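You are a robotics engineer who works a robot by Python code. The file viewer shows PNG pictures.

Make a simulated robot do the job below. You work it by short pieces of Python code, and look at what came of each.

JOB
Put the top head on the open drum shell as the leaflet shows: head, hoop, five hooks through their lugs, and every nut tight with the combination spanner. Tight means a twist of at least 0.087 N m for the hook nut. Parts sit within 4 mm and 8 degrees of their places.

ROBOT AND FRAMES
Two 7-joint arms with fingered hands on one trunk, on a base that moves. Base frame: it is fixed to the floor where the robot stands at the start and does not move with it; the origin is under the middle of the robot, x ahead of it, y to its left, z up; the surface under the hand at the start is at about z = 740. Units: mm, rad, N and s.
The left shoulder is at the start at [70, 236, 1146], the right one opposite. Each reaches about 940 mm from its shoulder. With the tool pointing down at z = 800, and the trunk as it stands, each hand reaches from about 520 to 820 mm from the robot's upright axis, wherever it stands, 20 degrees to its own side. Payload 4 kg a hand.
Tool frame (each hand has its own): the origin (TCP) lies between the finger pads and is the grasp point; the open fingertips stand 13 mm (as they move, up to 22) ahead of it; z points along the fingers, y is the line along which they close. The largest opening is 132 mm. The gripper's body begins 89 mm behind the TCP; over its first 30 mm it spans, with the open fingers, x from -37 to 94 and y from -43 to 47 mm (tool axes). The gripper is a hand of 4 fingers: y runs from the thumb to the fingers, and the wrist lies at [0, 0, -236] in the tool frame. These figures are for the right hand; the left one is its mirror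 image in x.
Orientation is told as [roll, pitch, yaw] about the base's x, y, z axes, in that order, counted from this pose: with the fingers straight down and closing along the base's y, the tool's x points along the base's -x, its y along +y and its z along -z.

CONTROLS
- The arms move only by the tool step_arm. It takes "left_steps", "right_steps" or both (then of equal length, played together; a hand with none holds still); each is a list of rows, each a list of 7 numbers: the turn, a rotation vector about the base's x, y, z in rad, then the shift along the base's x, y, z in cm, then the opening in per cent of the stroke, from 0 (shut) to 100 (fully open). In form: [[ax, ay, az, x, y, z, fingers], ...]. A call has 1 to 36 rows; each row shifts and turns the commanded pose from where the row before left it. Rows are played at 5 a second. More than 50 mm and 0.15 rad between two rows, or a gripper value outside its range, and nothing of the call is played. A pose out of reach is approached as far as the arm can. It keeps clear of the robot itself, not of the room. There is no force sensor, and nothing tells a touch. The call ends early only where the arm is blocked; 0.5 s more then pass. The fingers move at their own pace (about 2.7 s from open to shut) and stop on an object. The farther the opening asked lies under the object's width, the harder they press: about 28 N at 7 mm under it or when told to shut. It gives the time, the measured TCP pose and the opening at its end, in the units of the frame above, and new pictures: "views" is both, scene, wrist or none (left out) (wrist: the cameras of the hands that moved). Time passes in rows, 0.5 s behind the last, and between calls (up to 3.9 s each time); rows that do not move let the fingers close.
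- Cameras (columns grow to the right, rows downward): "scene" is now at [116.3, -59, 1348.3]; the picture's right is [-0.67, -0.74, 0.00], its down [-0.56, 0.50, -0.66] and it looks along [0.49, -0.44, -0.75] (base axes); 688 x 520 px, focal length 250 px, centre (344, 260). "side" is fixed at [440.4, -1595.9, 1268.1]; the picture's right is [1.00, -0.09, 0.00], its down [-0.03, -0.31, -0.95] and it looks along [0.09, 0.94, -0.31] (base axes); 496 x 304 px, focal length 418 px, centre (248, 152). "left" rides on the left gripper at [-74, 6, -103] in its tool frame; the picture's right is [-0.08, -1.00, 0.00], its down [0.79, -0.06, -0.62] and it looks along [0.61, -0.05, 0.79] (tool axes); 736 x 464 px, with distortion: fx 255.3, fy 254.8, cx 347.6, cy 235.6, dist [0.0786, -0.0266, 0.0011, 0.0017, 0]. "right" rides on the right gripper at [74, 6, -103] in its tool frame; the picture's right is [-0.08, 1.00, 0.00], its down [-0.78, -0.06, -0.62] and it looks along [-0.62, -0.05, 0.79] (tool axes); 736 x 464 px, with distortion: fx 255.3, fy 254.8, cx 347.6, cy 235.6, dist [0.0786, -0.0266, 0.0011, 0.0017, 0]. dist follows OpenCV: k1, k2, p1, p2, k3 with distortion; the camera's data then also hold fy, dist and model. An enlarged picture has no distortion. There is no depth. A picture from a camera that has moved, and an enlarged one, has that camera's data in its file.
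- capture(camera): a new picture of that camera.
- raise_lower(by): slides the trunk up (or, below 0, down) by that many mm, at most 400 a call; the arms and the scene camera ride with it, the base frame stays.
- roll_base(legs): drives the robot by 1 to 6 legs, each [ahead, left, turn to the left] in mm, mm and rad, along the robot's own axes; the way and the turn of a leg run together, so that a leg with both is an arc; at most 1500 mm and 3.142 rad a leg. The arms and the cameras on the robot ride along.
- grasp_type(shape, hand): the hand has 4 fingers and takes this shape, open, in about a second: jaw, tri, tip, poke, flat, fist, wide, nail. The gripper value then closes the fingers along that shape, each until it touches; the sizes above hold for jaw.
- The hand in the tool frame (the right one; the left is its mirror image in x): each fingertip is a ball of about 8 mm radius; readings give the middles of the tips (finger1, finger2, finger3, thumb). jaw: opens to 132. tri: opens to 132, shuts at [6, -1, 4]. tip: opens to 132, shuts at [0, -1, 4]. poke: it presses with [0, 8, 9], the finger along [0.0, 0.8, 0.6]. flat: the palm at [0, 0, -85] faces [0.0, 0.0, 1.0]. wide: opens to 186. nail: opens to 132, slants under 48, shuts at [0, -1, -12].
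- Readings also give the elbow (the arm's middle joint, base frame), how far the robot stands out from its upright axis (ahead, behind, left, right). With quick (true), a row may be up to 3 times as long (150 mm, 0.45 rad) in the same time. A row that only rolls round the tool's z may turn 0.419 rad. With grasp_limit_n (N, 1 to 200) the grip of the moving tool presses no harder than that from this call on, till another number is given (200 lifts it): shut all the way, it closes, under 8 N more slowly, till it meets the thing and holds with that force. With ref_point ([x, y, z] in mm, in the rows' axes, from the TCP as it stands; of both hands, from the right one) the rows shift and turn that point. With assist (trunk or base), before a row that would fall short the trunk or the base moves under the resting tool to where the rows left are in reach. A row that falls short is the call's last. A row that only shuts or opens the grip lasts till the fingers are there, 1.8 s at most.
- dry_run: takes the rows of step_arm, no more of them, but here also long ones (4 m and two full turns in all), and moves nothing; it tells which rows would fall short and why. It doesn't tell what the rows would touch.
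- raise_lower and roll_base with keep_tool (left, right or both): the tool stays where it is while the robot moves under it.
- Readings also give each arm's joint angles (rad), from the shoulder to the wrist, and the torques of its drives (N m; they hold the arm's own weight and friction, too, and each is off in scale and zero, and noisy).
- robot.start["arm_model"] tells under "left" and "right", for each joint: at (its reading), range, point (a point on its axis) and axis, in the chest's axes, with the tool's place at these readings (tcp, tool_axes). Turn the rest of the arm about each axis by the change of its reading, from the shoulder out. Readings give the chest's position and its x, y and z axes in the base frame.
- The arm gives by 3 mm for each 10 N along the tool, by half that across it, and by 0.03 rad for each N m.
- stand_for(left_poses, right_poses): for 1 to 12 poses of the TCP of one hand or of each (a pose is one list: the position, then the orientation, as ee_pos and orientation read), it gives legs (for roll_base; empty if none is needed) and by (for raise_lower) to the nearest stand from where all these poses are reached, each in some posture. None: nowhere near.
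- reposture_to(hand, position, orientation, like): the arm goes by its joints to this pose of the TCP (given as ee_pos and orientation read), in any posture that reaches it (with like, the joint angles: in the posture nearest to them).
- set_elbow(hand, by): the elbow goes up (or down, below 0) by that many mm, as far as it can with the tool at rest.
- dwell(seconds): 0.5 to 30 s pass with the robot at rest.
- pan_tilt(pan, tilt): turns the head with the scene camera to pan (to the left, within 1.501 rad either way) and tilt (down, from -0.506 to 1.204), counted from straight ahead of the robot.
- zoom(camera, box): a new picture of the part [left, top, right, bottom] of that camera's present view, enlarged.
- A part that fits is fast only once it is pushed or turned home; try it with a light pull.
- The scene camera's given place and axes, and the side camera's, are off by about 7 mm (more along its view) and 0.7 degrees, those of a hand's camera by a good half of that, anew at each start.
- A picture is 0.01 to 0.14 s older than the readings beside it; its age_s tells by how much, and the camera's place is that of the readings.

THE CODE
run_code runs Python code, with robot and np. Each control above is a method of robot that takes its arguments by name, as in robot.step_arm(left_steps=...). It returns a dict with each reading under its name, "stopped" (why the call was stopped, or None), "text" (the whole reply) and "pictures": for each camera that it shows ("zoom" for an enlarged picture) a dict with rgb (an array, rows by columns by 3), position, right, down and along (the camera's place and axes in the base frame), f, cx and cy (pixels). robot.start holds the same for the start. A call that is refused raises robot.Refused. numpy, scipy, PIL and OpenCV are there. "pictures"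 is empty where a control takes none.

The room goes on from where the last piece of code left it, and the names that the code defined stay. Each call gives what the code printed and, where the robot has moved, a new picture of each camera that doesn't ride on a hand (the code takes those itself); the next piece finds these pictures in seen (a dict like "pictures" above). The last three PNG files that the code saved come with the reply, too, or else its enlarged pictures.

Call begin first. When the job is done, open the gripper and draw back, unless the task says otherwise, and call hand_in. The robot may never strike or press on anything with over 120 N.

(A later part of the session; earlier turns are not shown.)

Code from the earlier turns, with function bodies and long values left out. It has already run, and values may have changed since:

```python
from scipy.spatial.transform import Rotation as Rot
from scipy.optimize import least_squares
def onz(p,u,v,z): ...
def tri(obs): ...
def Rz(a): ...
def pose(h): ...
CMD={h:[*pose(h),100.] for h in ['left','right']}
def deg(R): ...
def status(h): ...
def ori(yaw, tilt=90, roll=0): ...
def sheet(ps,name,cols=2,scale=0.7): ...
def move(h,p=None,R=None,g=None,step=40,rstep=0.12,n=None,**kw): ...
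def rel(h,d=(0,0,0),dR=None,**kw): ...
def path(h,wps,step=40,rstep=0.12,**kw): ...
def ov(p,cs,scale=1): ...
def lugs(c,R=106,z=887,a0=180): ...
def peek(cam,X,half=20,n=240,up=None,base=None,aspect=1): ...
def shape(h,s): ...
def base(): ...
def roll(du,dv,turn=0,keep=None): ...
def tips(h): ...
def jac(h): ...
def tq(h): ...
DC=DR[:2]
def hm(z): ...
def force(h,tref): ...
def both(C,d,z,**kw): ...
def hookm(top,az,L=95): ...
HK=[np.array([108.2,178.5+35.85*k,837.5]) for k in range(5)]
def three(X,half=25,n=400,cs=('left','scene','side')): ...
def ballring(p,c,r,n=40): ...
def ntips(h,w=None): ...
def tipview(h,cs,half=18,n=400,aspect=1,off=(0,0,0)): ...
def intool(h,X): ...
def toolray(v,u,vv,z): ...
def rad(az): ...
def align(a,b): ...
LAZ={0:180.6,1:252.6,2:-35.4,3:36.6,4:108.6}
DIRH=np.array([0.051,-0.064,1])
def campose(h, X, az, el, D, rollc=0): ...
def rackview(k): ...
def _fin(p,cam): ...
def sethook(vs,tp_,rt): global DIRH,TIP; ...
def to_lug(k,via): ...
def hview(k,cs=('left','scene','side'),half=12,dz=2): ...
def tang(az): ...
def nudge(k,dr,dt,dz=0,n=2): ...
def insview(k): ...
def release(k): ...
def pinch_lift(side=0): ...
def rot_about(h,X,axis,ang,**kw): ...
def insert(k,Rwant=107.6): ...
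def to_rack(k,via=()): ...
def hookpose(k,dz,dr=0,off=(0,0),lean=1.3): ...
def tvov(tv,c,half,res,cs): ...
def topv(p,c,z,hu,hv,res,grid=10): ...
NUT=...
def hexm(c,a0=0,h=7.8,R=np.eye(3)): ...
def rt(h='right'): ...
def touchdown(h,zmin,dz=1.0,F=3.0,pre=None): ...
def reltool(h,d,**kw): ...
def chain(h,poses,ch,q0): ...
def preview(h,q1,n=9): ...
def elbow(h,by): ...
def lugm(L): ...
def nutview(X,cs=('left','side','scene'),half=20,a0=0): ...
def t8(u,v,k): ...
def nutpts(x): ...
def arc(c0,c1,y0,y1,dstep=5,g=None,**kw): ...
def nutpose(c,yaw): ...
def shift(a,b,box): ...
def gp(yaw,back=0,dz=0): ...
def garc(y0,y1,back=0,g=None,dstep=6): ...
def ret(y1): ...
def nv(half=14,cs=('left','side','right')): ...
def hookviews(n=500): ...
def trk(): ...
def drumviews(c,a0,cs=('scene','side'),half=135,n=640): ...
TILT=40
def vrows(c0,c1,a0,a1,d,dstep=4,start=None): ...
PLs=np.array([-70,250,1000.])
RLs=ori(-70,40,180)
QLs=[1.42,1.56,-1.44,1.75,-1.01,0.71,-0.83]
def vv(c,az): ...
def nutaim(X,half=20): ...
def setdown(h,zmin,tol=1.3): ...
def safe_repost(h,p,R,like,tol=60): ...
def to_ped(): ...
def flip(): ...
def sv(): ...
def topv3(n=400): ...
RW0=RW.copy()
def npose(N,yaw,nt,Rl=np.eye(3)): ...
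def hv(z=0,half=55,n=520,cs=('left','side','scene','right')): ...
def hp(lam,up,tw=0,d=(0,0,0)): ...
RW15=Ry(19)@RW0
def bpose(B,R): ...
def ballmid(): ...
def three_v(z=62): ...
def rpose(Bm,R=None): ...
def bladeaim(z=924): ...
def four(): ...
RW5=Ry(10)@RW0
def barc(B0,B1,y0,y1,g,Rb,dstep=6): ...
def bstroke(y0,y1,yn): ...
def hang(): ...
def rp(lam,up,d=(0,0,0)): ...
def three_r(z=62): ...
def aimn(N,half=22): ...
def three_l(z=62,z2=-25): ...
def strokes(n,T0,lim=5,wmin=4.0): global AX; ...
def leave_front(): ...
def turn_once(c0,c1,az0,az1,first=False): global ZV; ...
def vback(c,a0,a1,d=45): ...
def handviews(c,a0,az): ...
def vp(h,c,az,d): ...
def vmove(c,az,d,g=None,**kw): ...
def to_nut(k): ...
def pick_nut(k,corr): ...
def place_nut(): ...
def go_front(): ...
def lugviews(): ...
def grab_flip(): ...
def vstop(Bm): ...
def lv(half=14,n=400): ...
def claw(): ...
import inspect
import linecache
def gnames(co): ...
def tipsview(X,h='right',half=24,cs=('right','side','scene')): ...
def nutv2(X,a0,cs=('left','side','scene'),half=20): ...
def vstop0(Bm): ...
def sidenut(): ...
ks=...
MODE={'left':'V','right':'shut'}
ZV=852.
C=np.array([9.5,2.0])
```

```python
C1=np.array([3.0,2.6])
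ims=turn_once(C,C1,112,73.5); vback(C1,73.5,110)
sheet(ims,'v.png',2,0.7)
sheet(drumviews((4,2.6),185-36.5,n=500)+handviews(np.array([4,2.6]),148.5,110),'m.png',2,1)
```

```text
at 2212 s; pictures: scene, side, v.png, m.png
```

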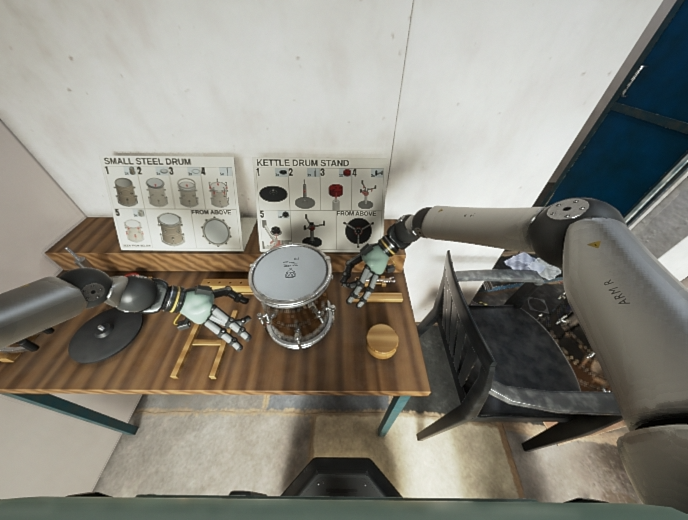

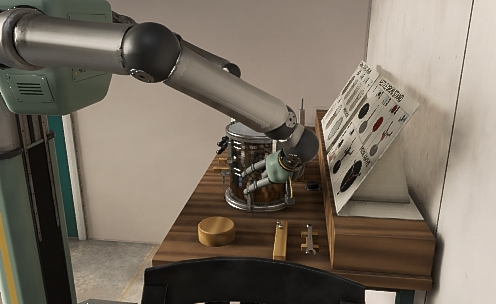

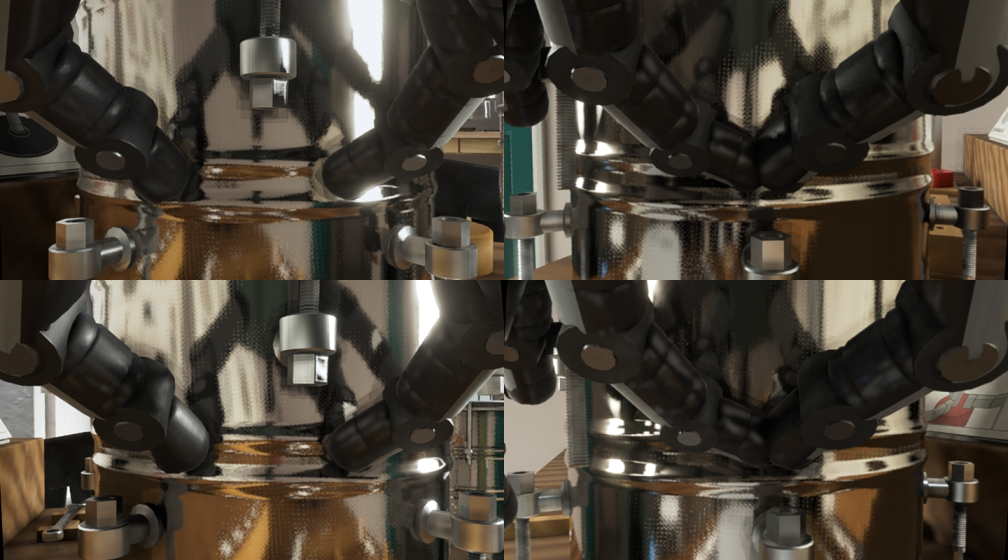

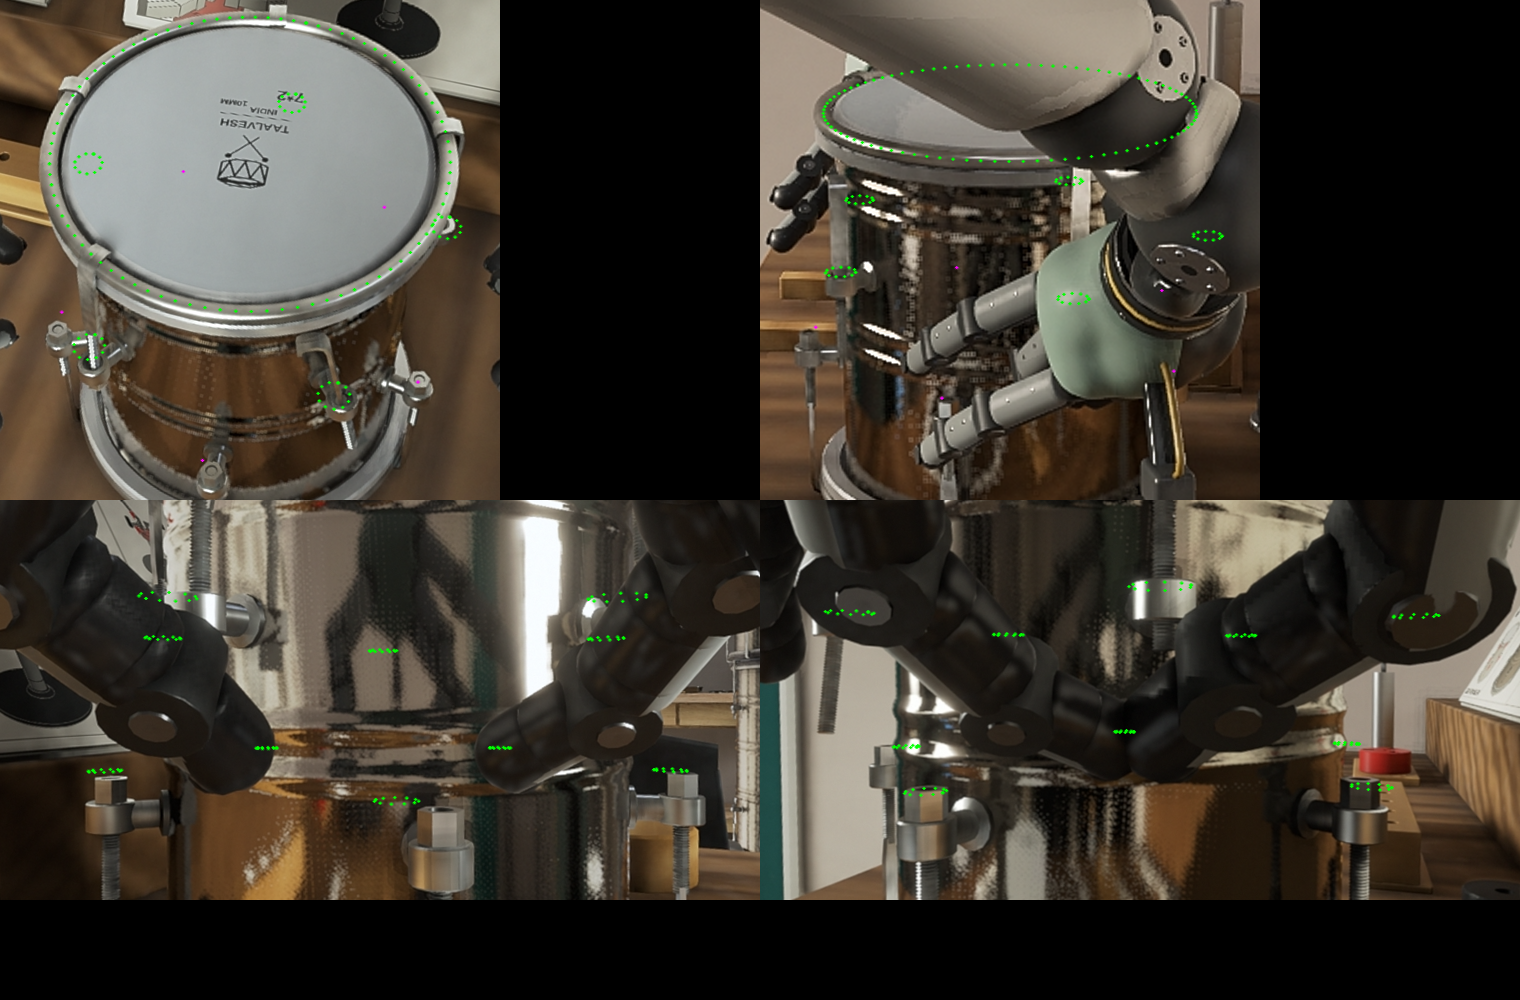

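```python
v_=peek('scene',[4,2.6,880],135,500)
Pm=np.array([onz(v_,92,368,888.6),onz(v_,341,402,888.6),onz(v_,57,329,835),onz(v_,210,469,835),onz(v_,419,381,835)])
offs=np.array([0,72,-36,36,108.])
def res_(x): return (np.c_[x[0]+106.3*np.cos(np.radians(x[2]+offs)),x[1]+106.3*np.sin(np.radians(x[2]+offs))]-Pm[:,:2]).ravel()
r_=least_squares(res_,[0,3,150]); print(r_.x.round(1),r_.fun.round(1))
C=r_.x[:2]; a0=r_.x[2]
sheet(drumviews(C,a0,n=500)+handviews(C,a0,110),'m.png',2,1)
```

```text
[ -2.4   3.  152.2] [ 1.8  1.   0.9 -0.1 -0.8  0.1 -1.8 -0.7 -0.2 -0.3]
at 2212 s; pictures: m.png
```

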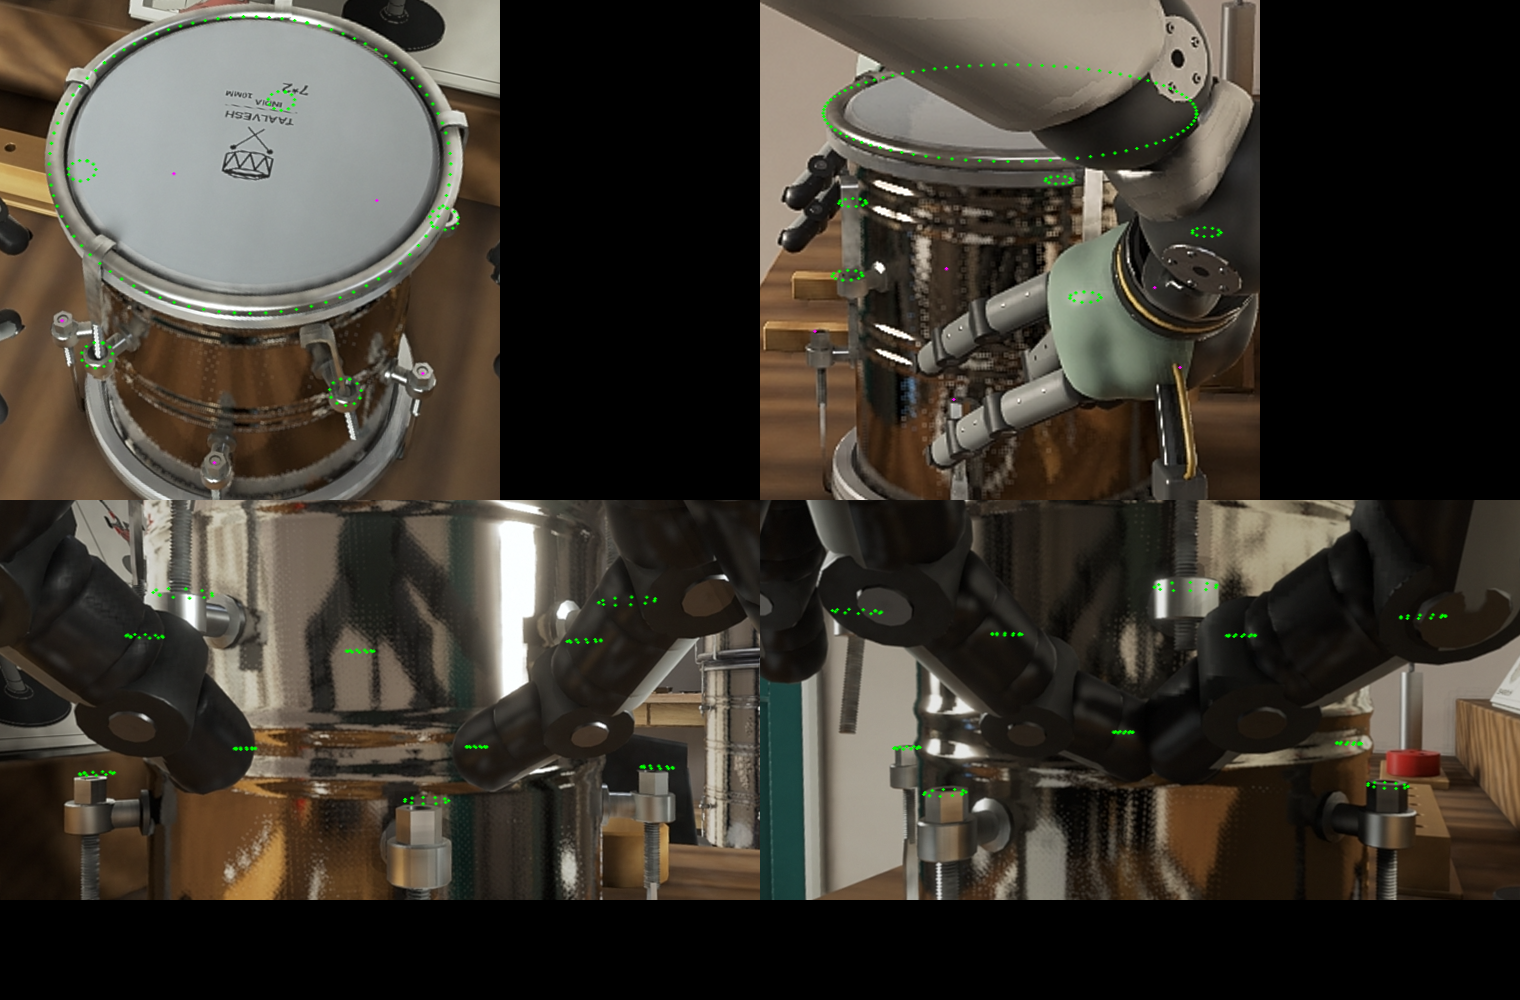

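```python
MODE={'left':'shut','right':'V'}; ZV=852.
C=np.array([-1.6,3.3]); a0=151.7
vmove(C,114,45,n=8,grasp_limit_n=200,q=True)
vmove(C,114,12,step=12)
sheet(handviews(C,a0,114),'m.png',2,1)
```

```text
left pos [-50.2 105.8 857. ] rpy [  0.1  50.  113.9] w 0.0 | err [-1.8 -0.2 -0.3] [-0.   0.1 -0.2] g 0 q [ 0.88  1.35 -1.27  1.93 -0.56  0.27 -0.63] t 2216.0
right pos [ 41.  -93.8 854.2] rpy [  0.1 -50.1 113.6] w 40.2 | err [-0.1  1.4 -0.6] [ 0.   0.1 -0.3] g 31 q [ 1.57  0.24 -2.23  1.05 -0.25  1.   -0.6 ] t 2216.0
at 2216 s; pictures: scene, side, m.png
```

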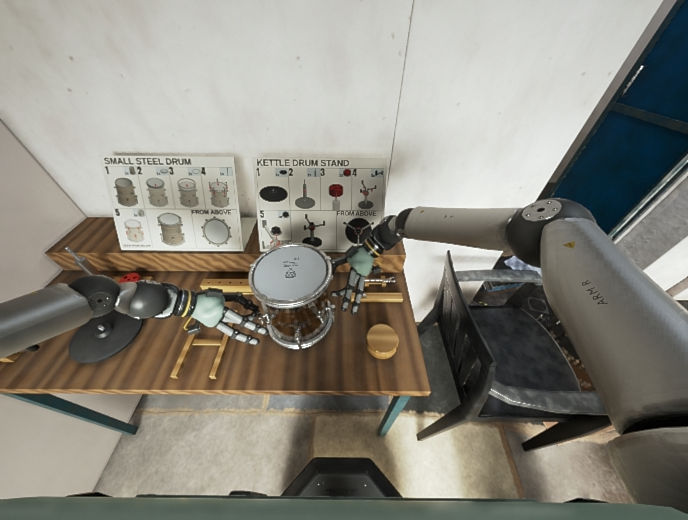

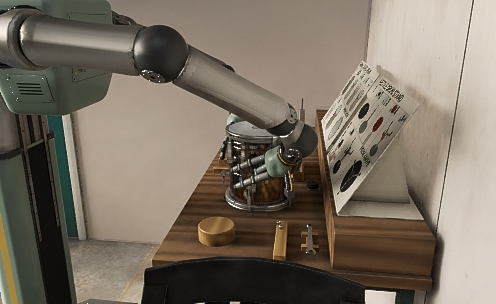

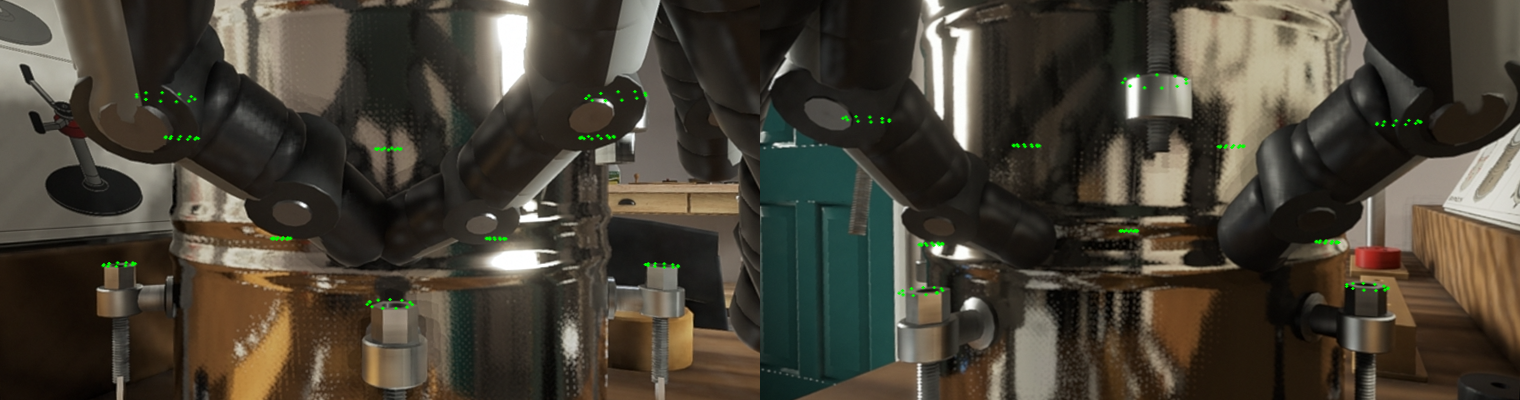

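```python
C1=np.array([5.0,2.6])
ims=turn_once(C,C1,114,72.5); vback(C1,72.5,108)
sheet(ims,'v.png',2,0.7)
C=np.array([3.,3.]); a0=184.
sheet(drumviews(C,a0,n=500)+handviews(C,a0,108),'m.png',2,1)
```

```text
at 2230 s; pictures: scene, side, v.png, m.png
```

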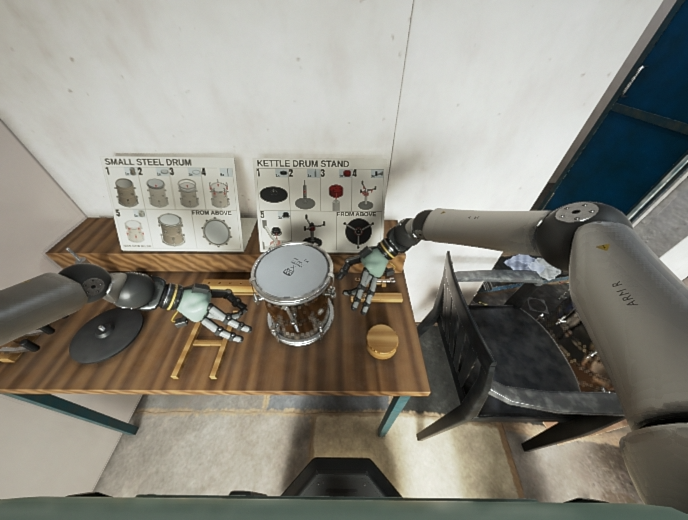

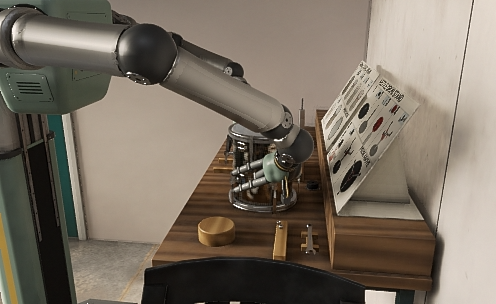

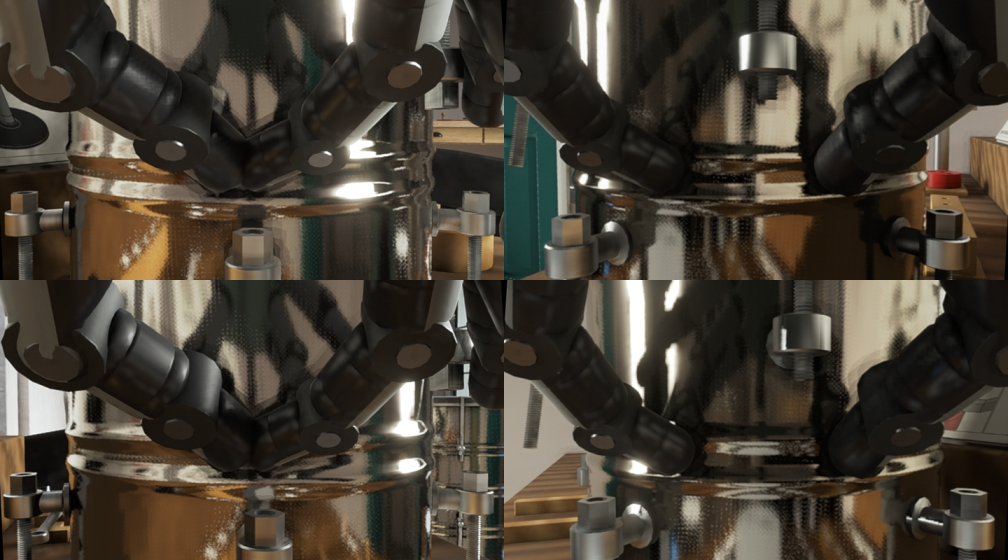

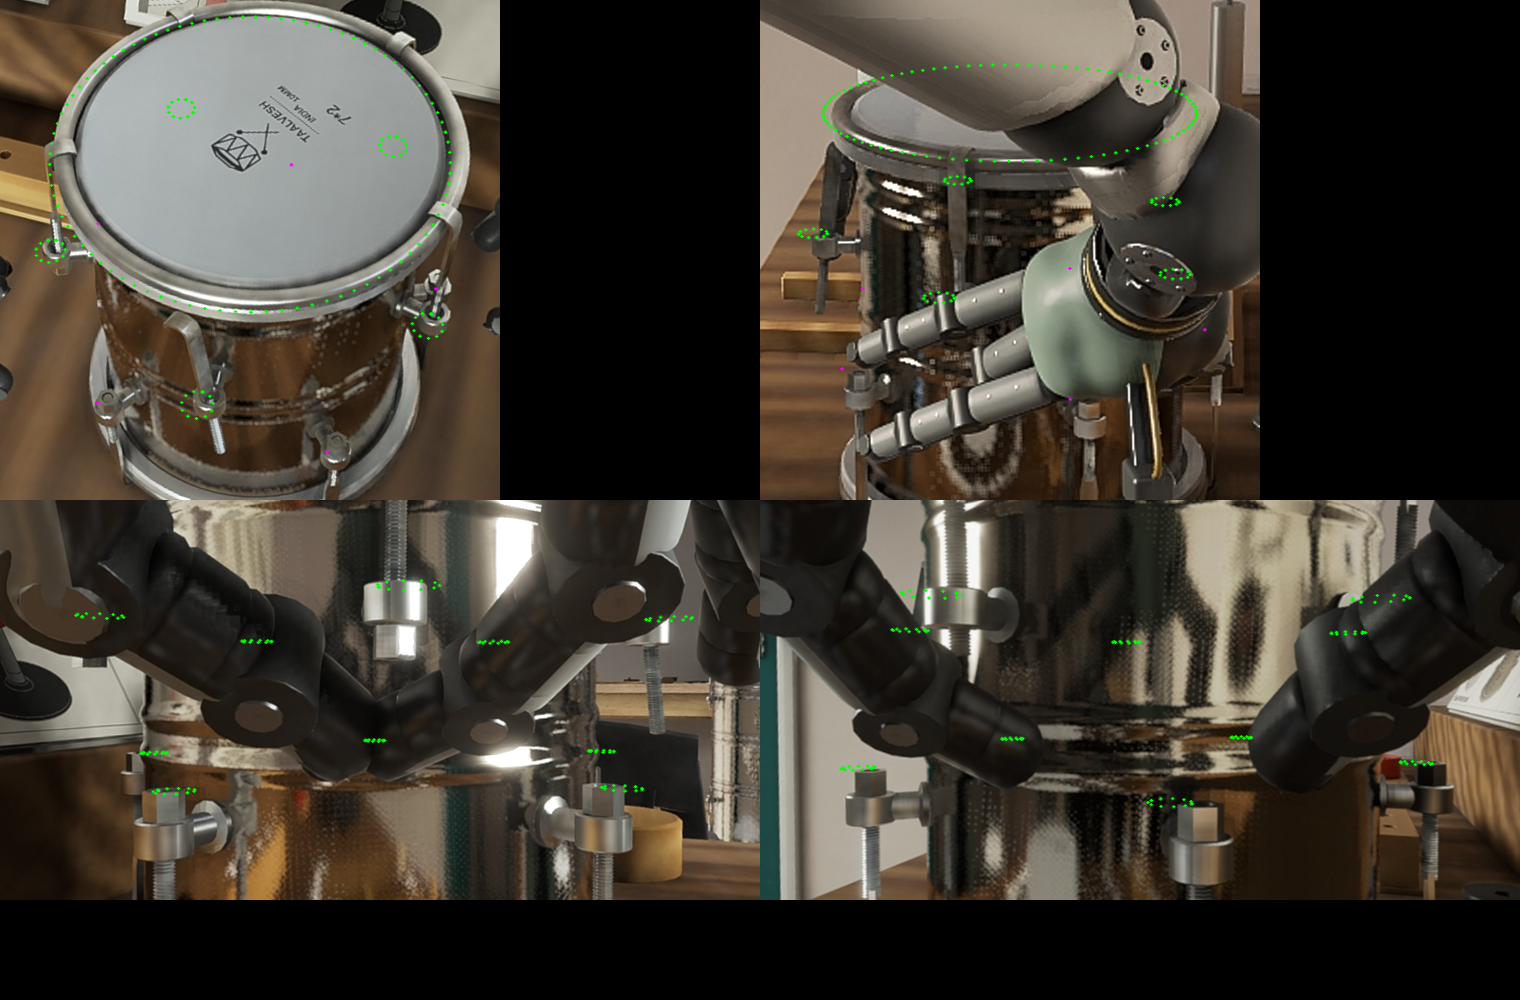

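```python
print(HK if len(str(HK))<600 else type(HK))
C=np.array([8.5,2.0]); a0=185.5; L0=lugs(C,106.3,888.6,a0)[0]; print(L0)
sheet([ov(peek(k,L0+[0,0,8],58,640),lugm(L0)) for k in ('scene','side')],'a.png',2,1)
```

```text
[array([108.2, 178.5, 837.5]), array([108.2 , 214.35, 837.5 ]), array([108.2, 250.2, 837.5]), array([108.2 , 286.05, 837.5 ]), array([108.2, 321.9, 837.5])]
[-97.311  -8.188 888.6  ]
at 2230 s; pictures: a.png
```

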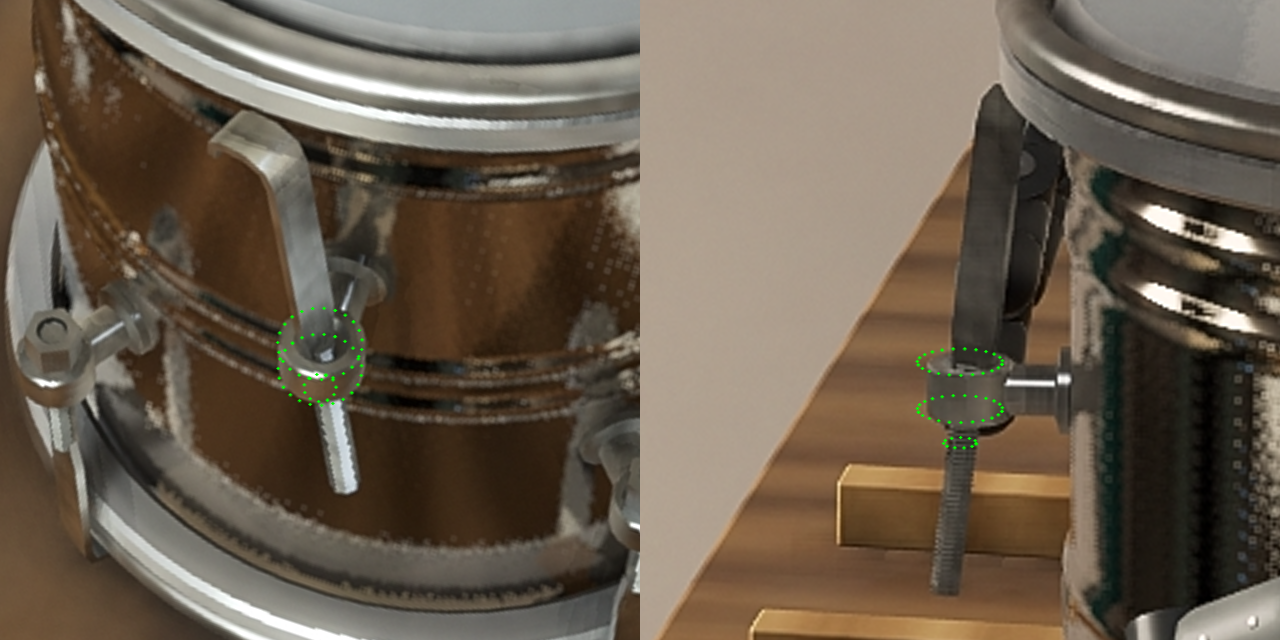

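```python
ks=[k for k in linecache.cache if k.startswith('code') and any('to_nut(' in l for l in linecache.getlines(k))]
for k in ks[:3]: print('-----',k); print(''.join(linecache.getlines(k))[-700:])
status('right')
```

```text
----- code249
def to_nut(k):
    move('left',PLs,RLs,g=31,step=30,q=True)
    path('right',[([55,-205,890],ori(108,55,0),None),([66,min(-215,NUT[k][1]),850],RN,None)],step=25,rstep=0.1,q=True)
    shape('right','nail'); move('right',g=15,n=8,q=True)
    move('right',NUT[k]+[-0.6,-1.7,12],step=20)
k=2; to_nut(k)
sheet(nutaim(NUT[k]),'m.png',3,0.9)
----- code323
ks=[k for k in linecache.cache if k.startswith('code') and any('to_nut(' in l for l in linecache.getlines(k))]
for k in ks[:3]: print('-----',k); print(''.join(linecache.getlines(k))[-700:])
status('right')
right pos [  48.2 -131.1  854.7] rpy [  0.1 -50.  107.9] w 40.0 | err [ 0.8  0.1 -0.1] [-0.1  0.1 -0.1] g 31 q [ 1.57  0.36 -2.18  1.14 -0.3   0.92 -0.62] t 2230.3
at 2230 s; pictures: none, as the robot has not moved
```

```python
k=3; to_nut(k)
sheet(nutaim(NUT[k]),'m.png',3,0.9)
```

```text
right pos [  75.1 -201.2  773.3] rpy [  0.1  -0.2 120. ] w 20.3 | err [ 0.9 -0.1  1.7] [0.1 0.2 0. ] g 15 q [ 1.61  0.05 -2.24  1.04 -0.99  0.36 -1.01] t 2241.3
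at 2241 s; pictures: scene, side, m.png
```

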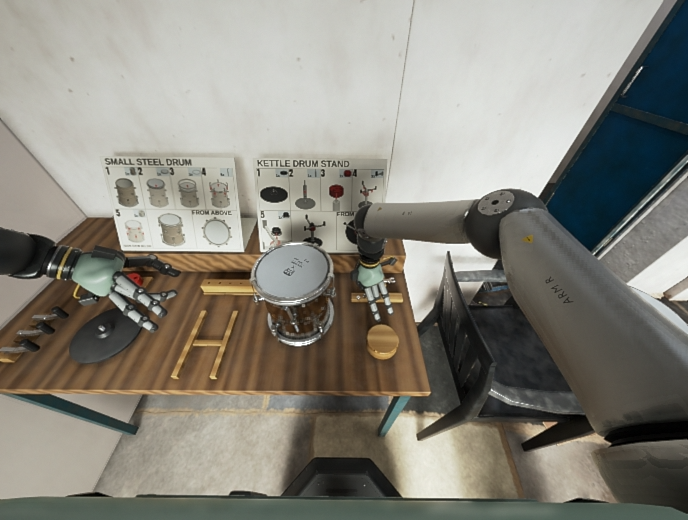

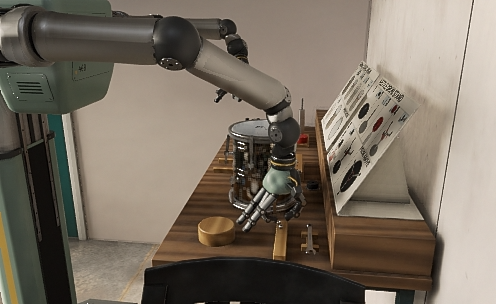

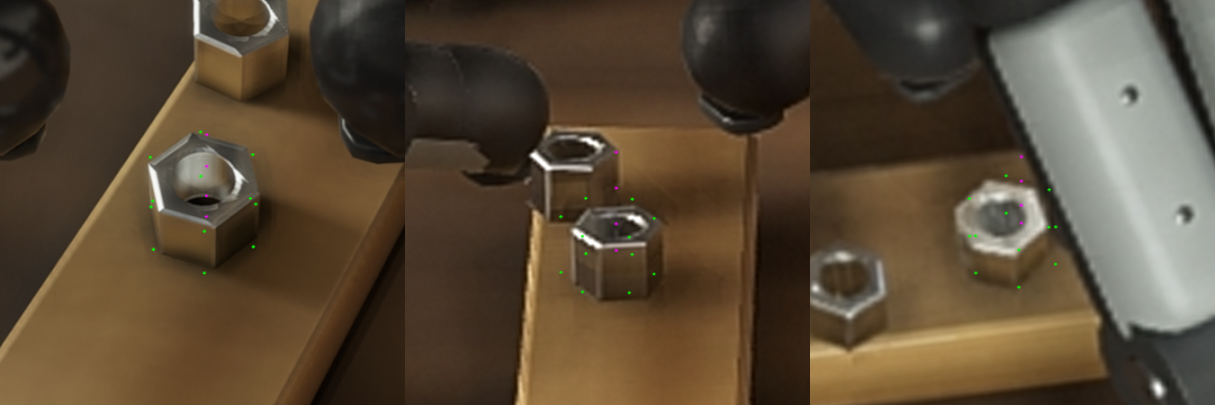

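```python
sheet(pick_nut(k,(-0.2,0.6)),'m.png',2,1)
```

```text
z 756.6 756.3 f 0.7 | z 755.6 753.8 f 1.9 | z 754.6 753.3 f 0.9 | z 753.6 753.7 f 1.1 | z 752.6 751.8 f 1.0 | z 751.6 750.6 f 1.2 | z 750.6 750.3 f 3.8 | 
right pos [  74.8 -201.6  750.5] rpy [  0.   -0.2 120. ] w 6.0 | err [ 0.8 -1.1 -0.6] [0.2 0.1 0. ] g 0 q [ 1.54  0.04 -2.21  0.97 -1.    0.32 -1.06] t 2249.0
right pos [  75.6 -202.1  766.7] rpy [  0.   -0.2 120. ] w 5.9 | err [ 1.6 -1.6 -0.4] [0.2 0.1 0. ] g 0 q [ 1.57  0.05 -2.2   1.   -1.02  0.32 -1.05] t 2250.0
at 2250 s; pictures: scene, side, m.png
```

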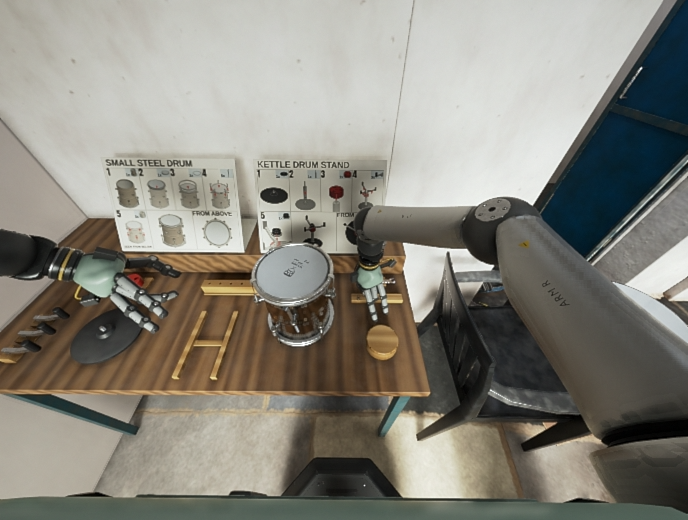

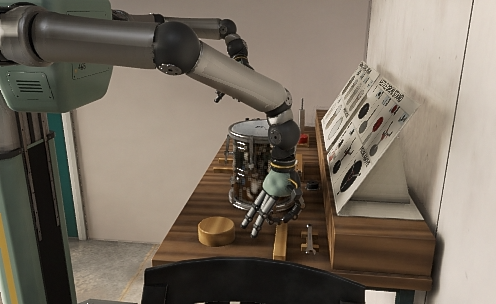

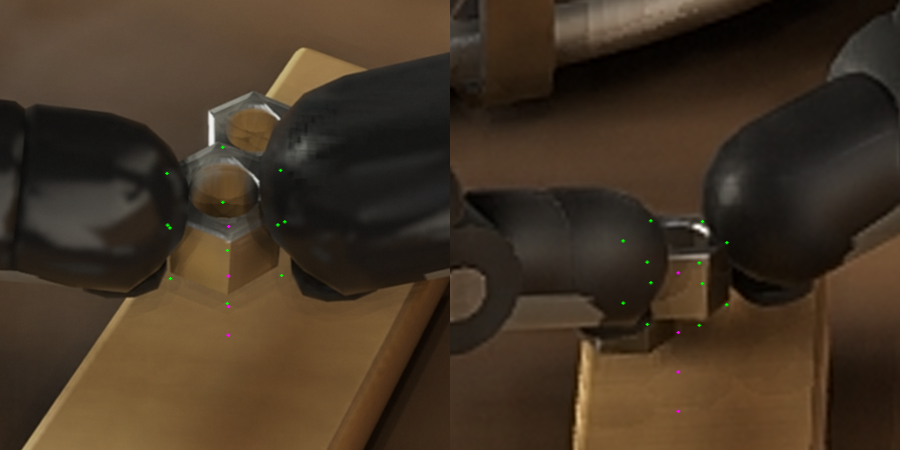

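```python
NP=np.array([-118.5,-238,778.9])
def place_nut():
    p=CMD['right'][0]; q=NP-[0.8,2.0,0]
    path('right',[([p[0],p[1],800],None,None),([q[0]+2,q[1],800],None,None),([q[0]+1,q[1],776],None,None,4)],step=25)
    e_=pose('right')[0]-np.r_[q[:2],776]; print('e',e_.round(1))
    if abs(e_[:2]).max()>1.2: rel('right',[-0.8*e_[0],-0.8*e_[1],0],n=1,q=True)
    setdown('right',771)
    rel('right',[0,0,1],n=1,q=True); move('right',g=15,n=5,q=True); rel('right',[0,0,25],n=3,q=True)
    return [ov(v,[hexm(NP,0)]) for v in (peek('right',NP,14,450),peek('side',NP,14,450))]
sheet(place_nut(),'m.png',2,1)
```

```text
right pos [-118.  -239.8  774.9] rpy [  0.1  -0.2 120. ] w 5.9 | err [ 0.3  0.2 -1.1] [0.1 0.2 0. ] g 0 q [ 1.64  0.42 -2.12  1.92 -1.05 -0.11 -0.64] t 2253.0
e [ 1.3  0.2 -1.1]
z 775.0 773.7 f 2.1 | z 774.0 773.8 f 1.9 | z 773.0 774.3 f 3.9 | z 772.0 774.1 f 2.7 | z 771.0 772.5 f 4.6 |
at 2260 s; pictures: scene, side, m.png
```

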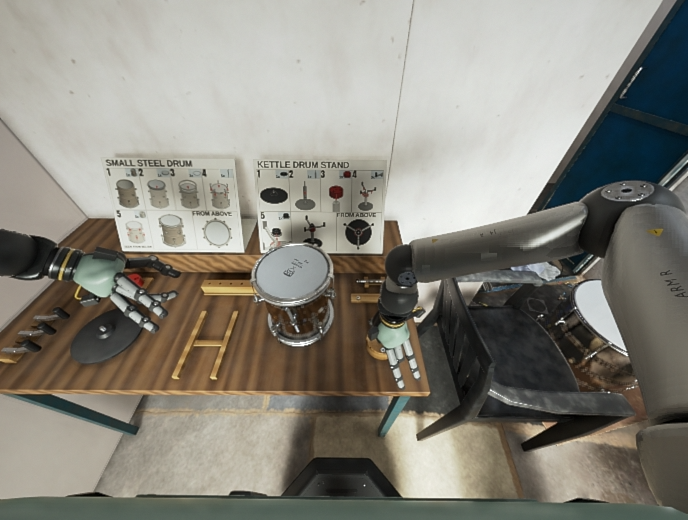

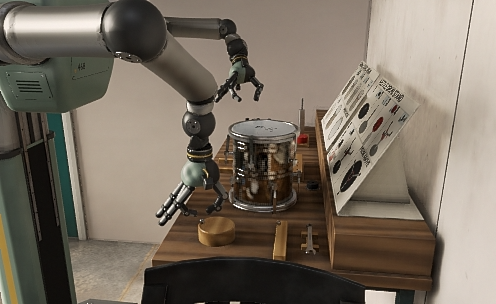

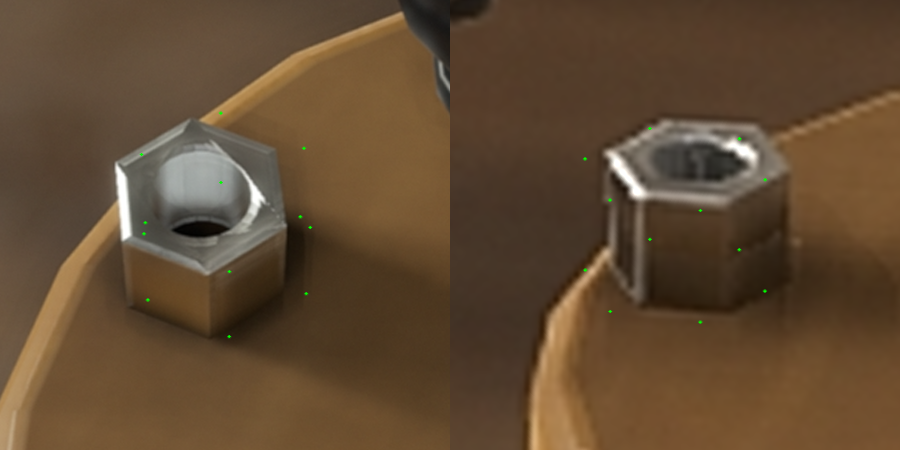

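```python
RW=RW0
go_front()
path('right',[([-150,-120,1040],ori(25,55,0),30),([-150,-15,1000],ori(5,55,0),30),(*rpose([-135,-8,965]),30)],step=25,rstep=0.1)
print(base())
sheet(hv(0,58,600),'a.png',4,1)
```

```text
base (array([-654.493, -142.509]), np.float64(-0.08594366926962356))
left pos [-169.5  234.8 1000.6] rpy [  0.3  50.  109.9] w 40.9 | err [0. 0. 0.] [0. 0. 0.] g 31 q [ 1.06  1.58 -1.07  1.77 -1.01  0.72 -0.82] t 2271.2
right pos [ -88.7 -304.4 1028.5] rpy [ -0.1 -35.1  55. ] w 4.7 | err [0. 0. 0.] [0. 0. 0.] g 4 q [ 1.87  1.03 -1.74  2.02 -0.96  0.13  0.12] t 2271.2
q [-0.27  1.34 -0.89  2.24  0.93  0.14 -0.82] e 0.0 dev 10
left pos [-200.   110.1  951.1] rpy [177.1  86.  -28.2] w 20.0 | err [0.  0.1 1.1] [-0.2  0.1 -0.3] g 15 q [-0.3   1.35 -0.87  2.25  0.93  0.15 -0.81] t 2276.4
left pos [-175.4    0.4  880.3] rpy [-177.4   86.2    2.5] w 20.0 | err [-0.4  0.4  0.3] [0.2 0.2 0. ] g 15 q [-0.2   0.52 -0.98  2.05  1.06  0.01 -1.46] t 2278.6
right pos [-137.9   -5.1  968.4] rpy [ -0.3 -35.    0.3] w 39.2 | err [-0.4  1.9 -0.2] [-0.2 -0.   0.2] g 30 q [ 2.02 -0.28 -1.92  1.68 -1.29 -0.19  1.95] t 2282.1
(array([-654.298, -142.464]), np.float64(-0.08594366926962356))
at 2282 s; pictures: scene, side, a.png
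```

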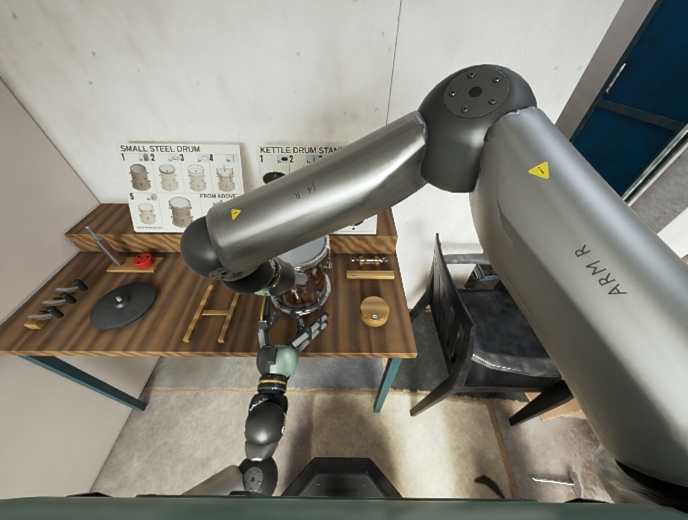

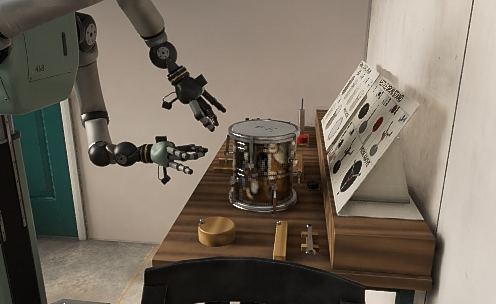

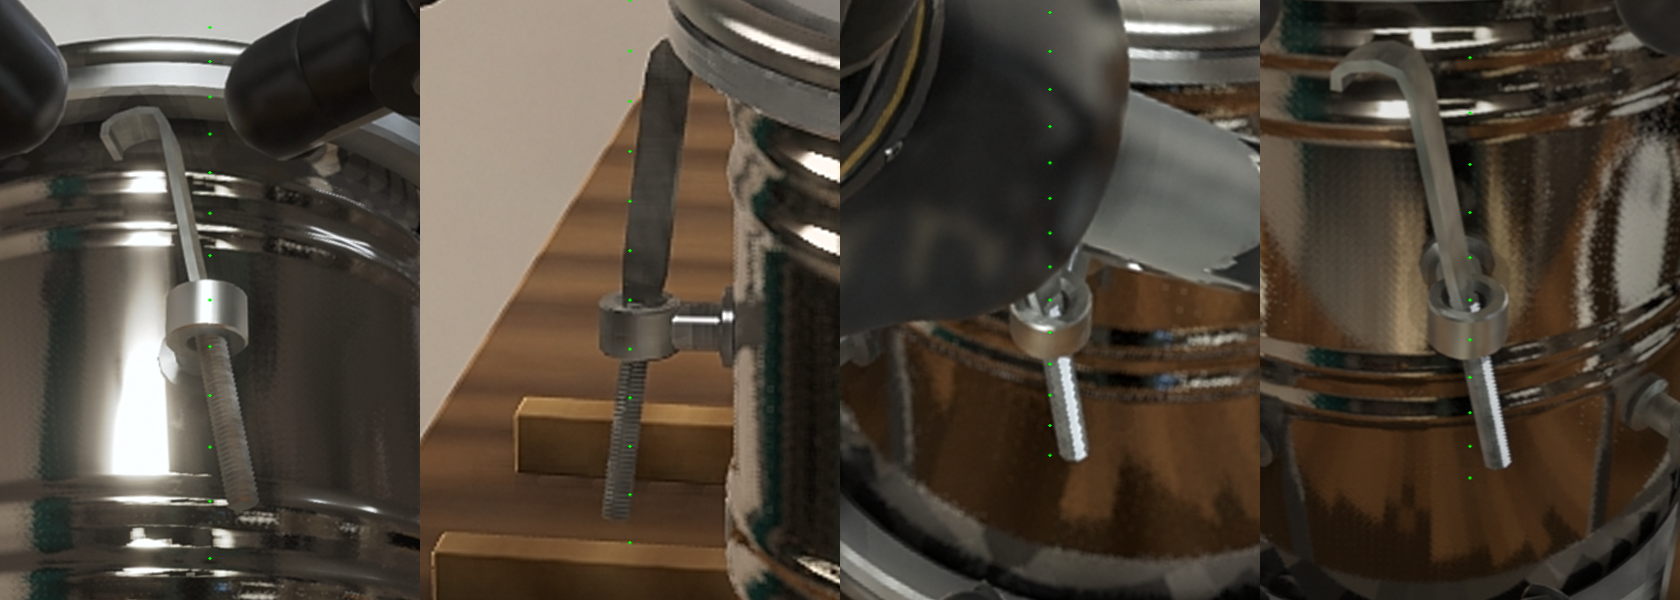

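```python
V=[peek(k_,L0,58,600,aspect=0.7) for k_ in ('left','side','scene','right')]
tipD,e_=tri([(V[0],243,504),(V[1],196,515),(V[2],235,456),(V[3],237,463)]); print(tipD.round(1),e_.round(1))
lt,e_=tri([(V[1],217,302),(V[2],210,300),(V[3],209,298)]); print(lt.round(1),e_.round(1))
lb,e_=tri([(V[0],206,343),(V[1],217,350)]); print(lb.round(1),e_.round(1))
print(np.degrees(Rot.from_matrix(RW5@RW0.T).as_rotvec()),np.degrees(Rot.from_matrix(RW15@RW0.T).as_rotvec()))
```

```text
[-100.1  -14.2  846.3] [1.  1.2 1.3 0.2]
[-96.2  -8.  887.9] [0.4 0.5 0.2]
[-96.2  -7.7 879. ] [0.8 0.8]
[-0. 10.  0.] [-0. 19. -0.]
at 2282 s; pictures: 5022_zoom.png, 5024_zoom.png, 5026_zoom.png
```

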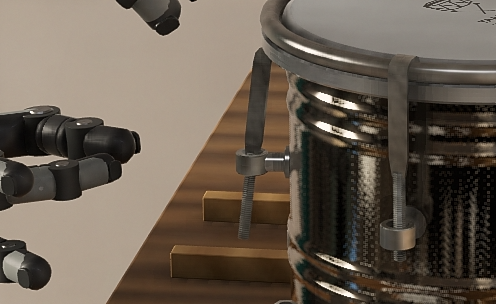

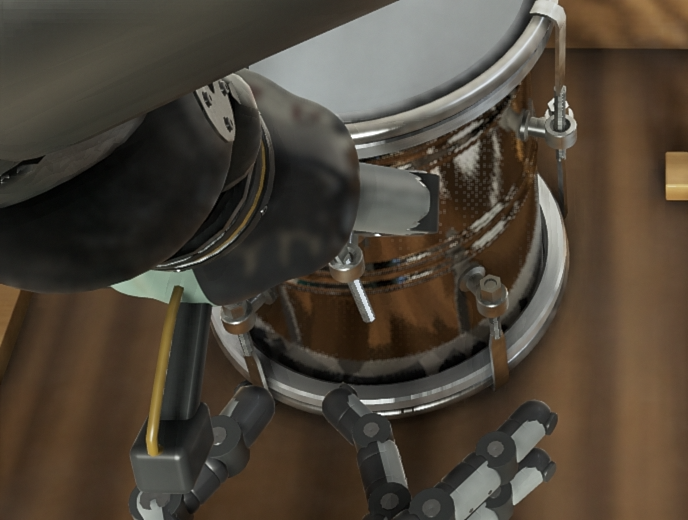

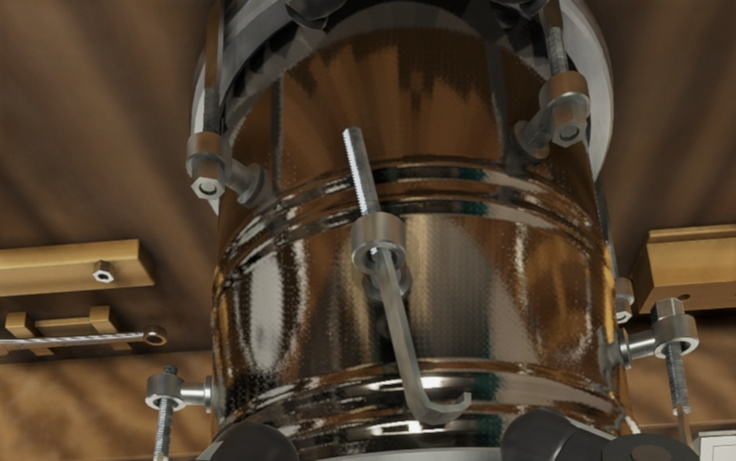

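```python
L0=np.array([-96.3,-8.0,888.6])
B1=np.array([-100.0,-11.8,860.])
path('left',[(*bpose(B1+[-45,-5,8],Rz(10)@RW5),14),(*bpose(B1+[-20,-8,0],Rz(25)@RW5),14),(*bpose(B1,Rz(25)@RW5),14,5)],step=15,rstep=0.1)
sheet(aimn(B1),'a.png',3,1)
```

```text
left pos [-103.   -14.7  859.9] rpy [   0.4   84.  -154.6] w 19.1 | err [ 0.5  0.  -0.6] [-0. -0.  0.] g 14 q [-0.09 -0.06 -0.77  1.75  1.21 -0.06 -1.76] t 2285.1
at 2285 s; pictures: scene, side, a.png
```

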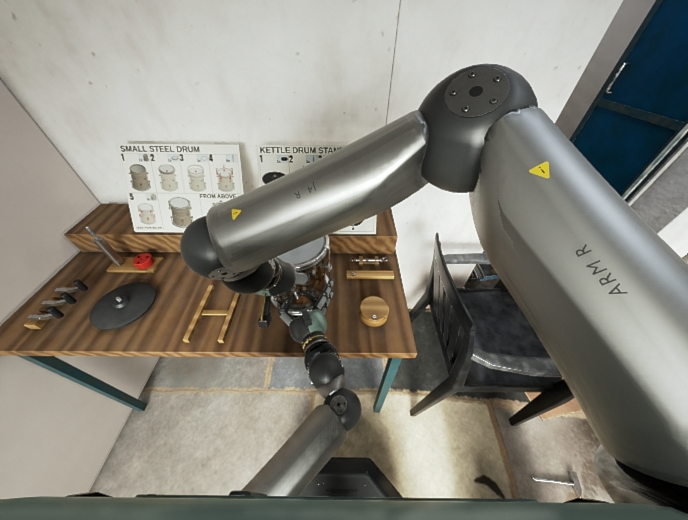

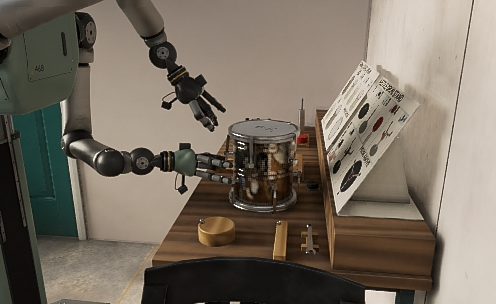

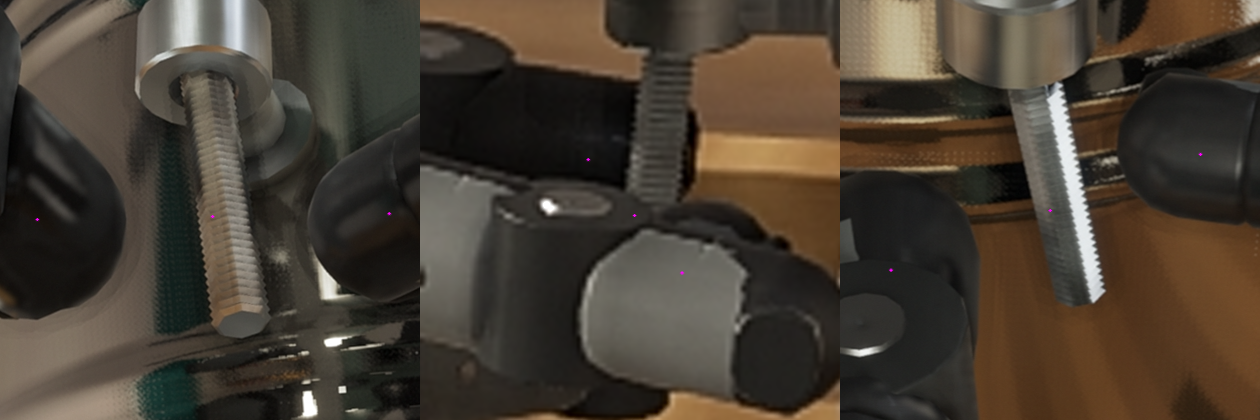

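```python
B1=B1+[0.4,-1.2,0]
path('left',[(*bpose(B1,Rz(25)@RW5),14,2),(None,None,0,3),(None,None,0,3)],grasp_limit_n=5)
B2=np.array([-97.6,-9.0,862.])
path('left',barc(B1,B2,25,-17,0,RW5,dstep=4))
sheet(hv(0,58,520,('left','side','right')),'a.png',3,1)
```

```text
left pos [-102.9  -16.5  860.5] rpy [   0.7   84.  -154.3] w 1.8 | err [ 0.2 -0.6  0. ] [-0.1 -0.  -0. ] g 0 q [-0.09 -0.06 -0.77  1.75  1.21 -0.06 -1.76] t 2287.9
left pos [-102.2   -9.6  862.1] rpy [ -0.4  83.8 162.5] w 1.7 | err [-0.1 -0.7 -0.4] [ 0.1  0.2 -0.1] g 0 q [-0.12  0.66 -0.72  2.04  0.49 -0.22 -1.19] t 2290.7
at 2291 s; pictures: scene, side, a.png
```

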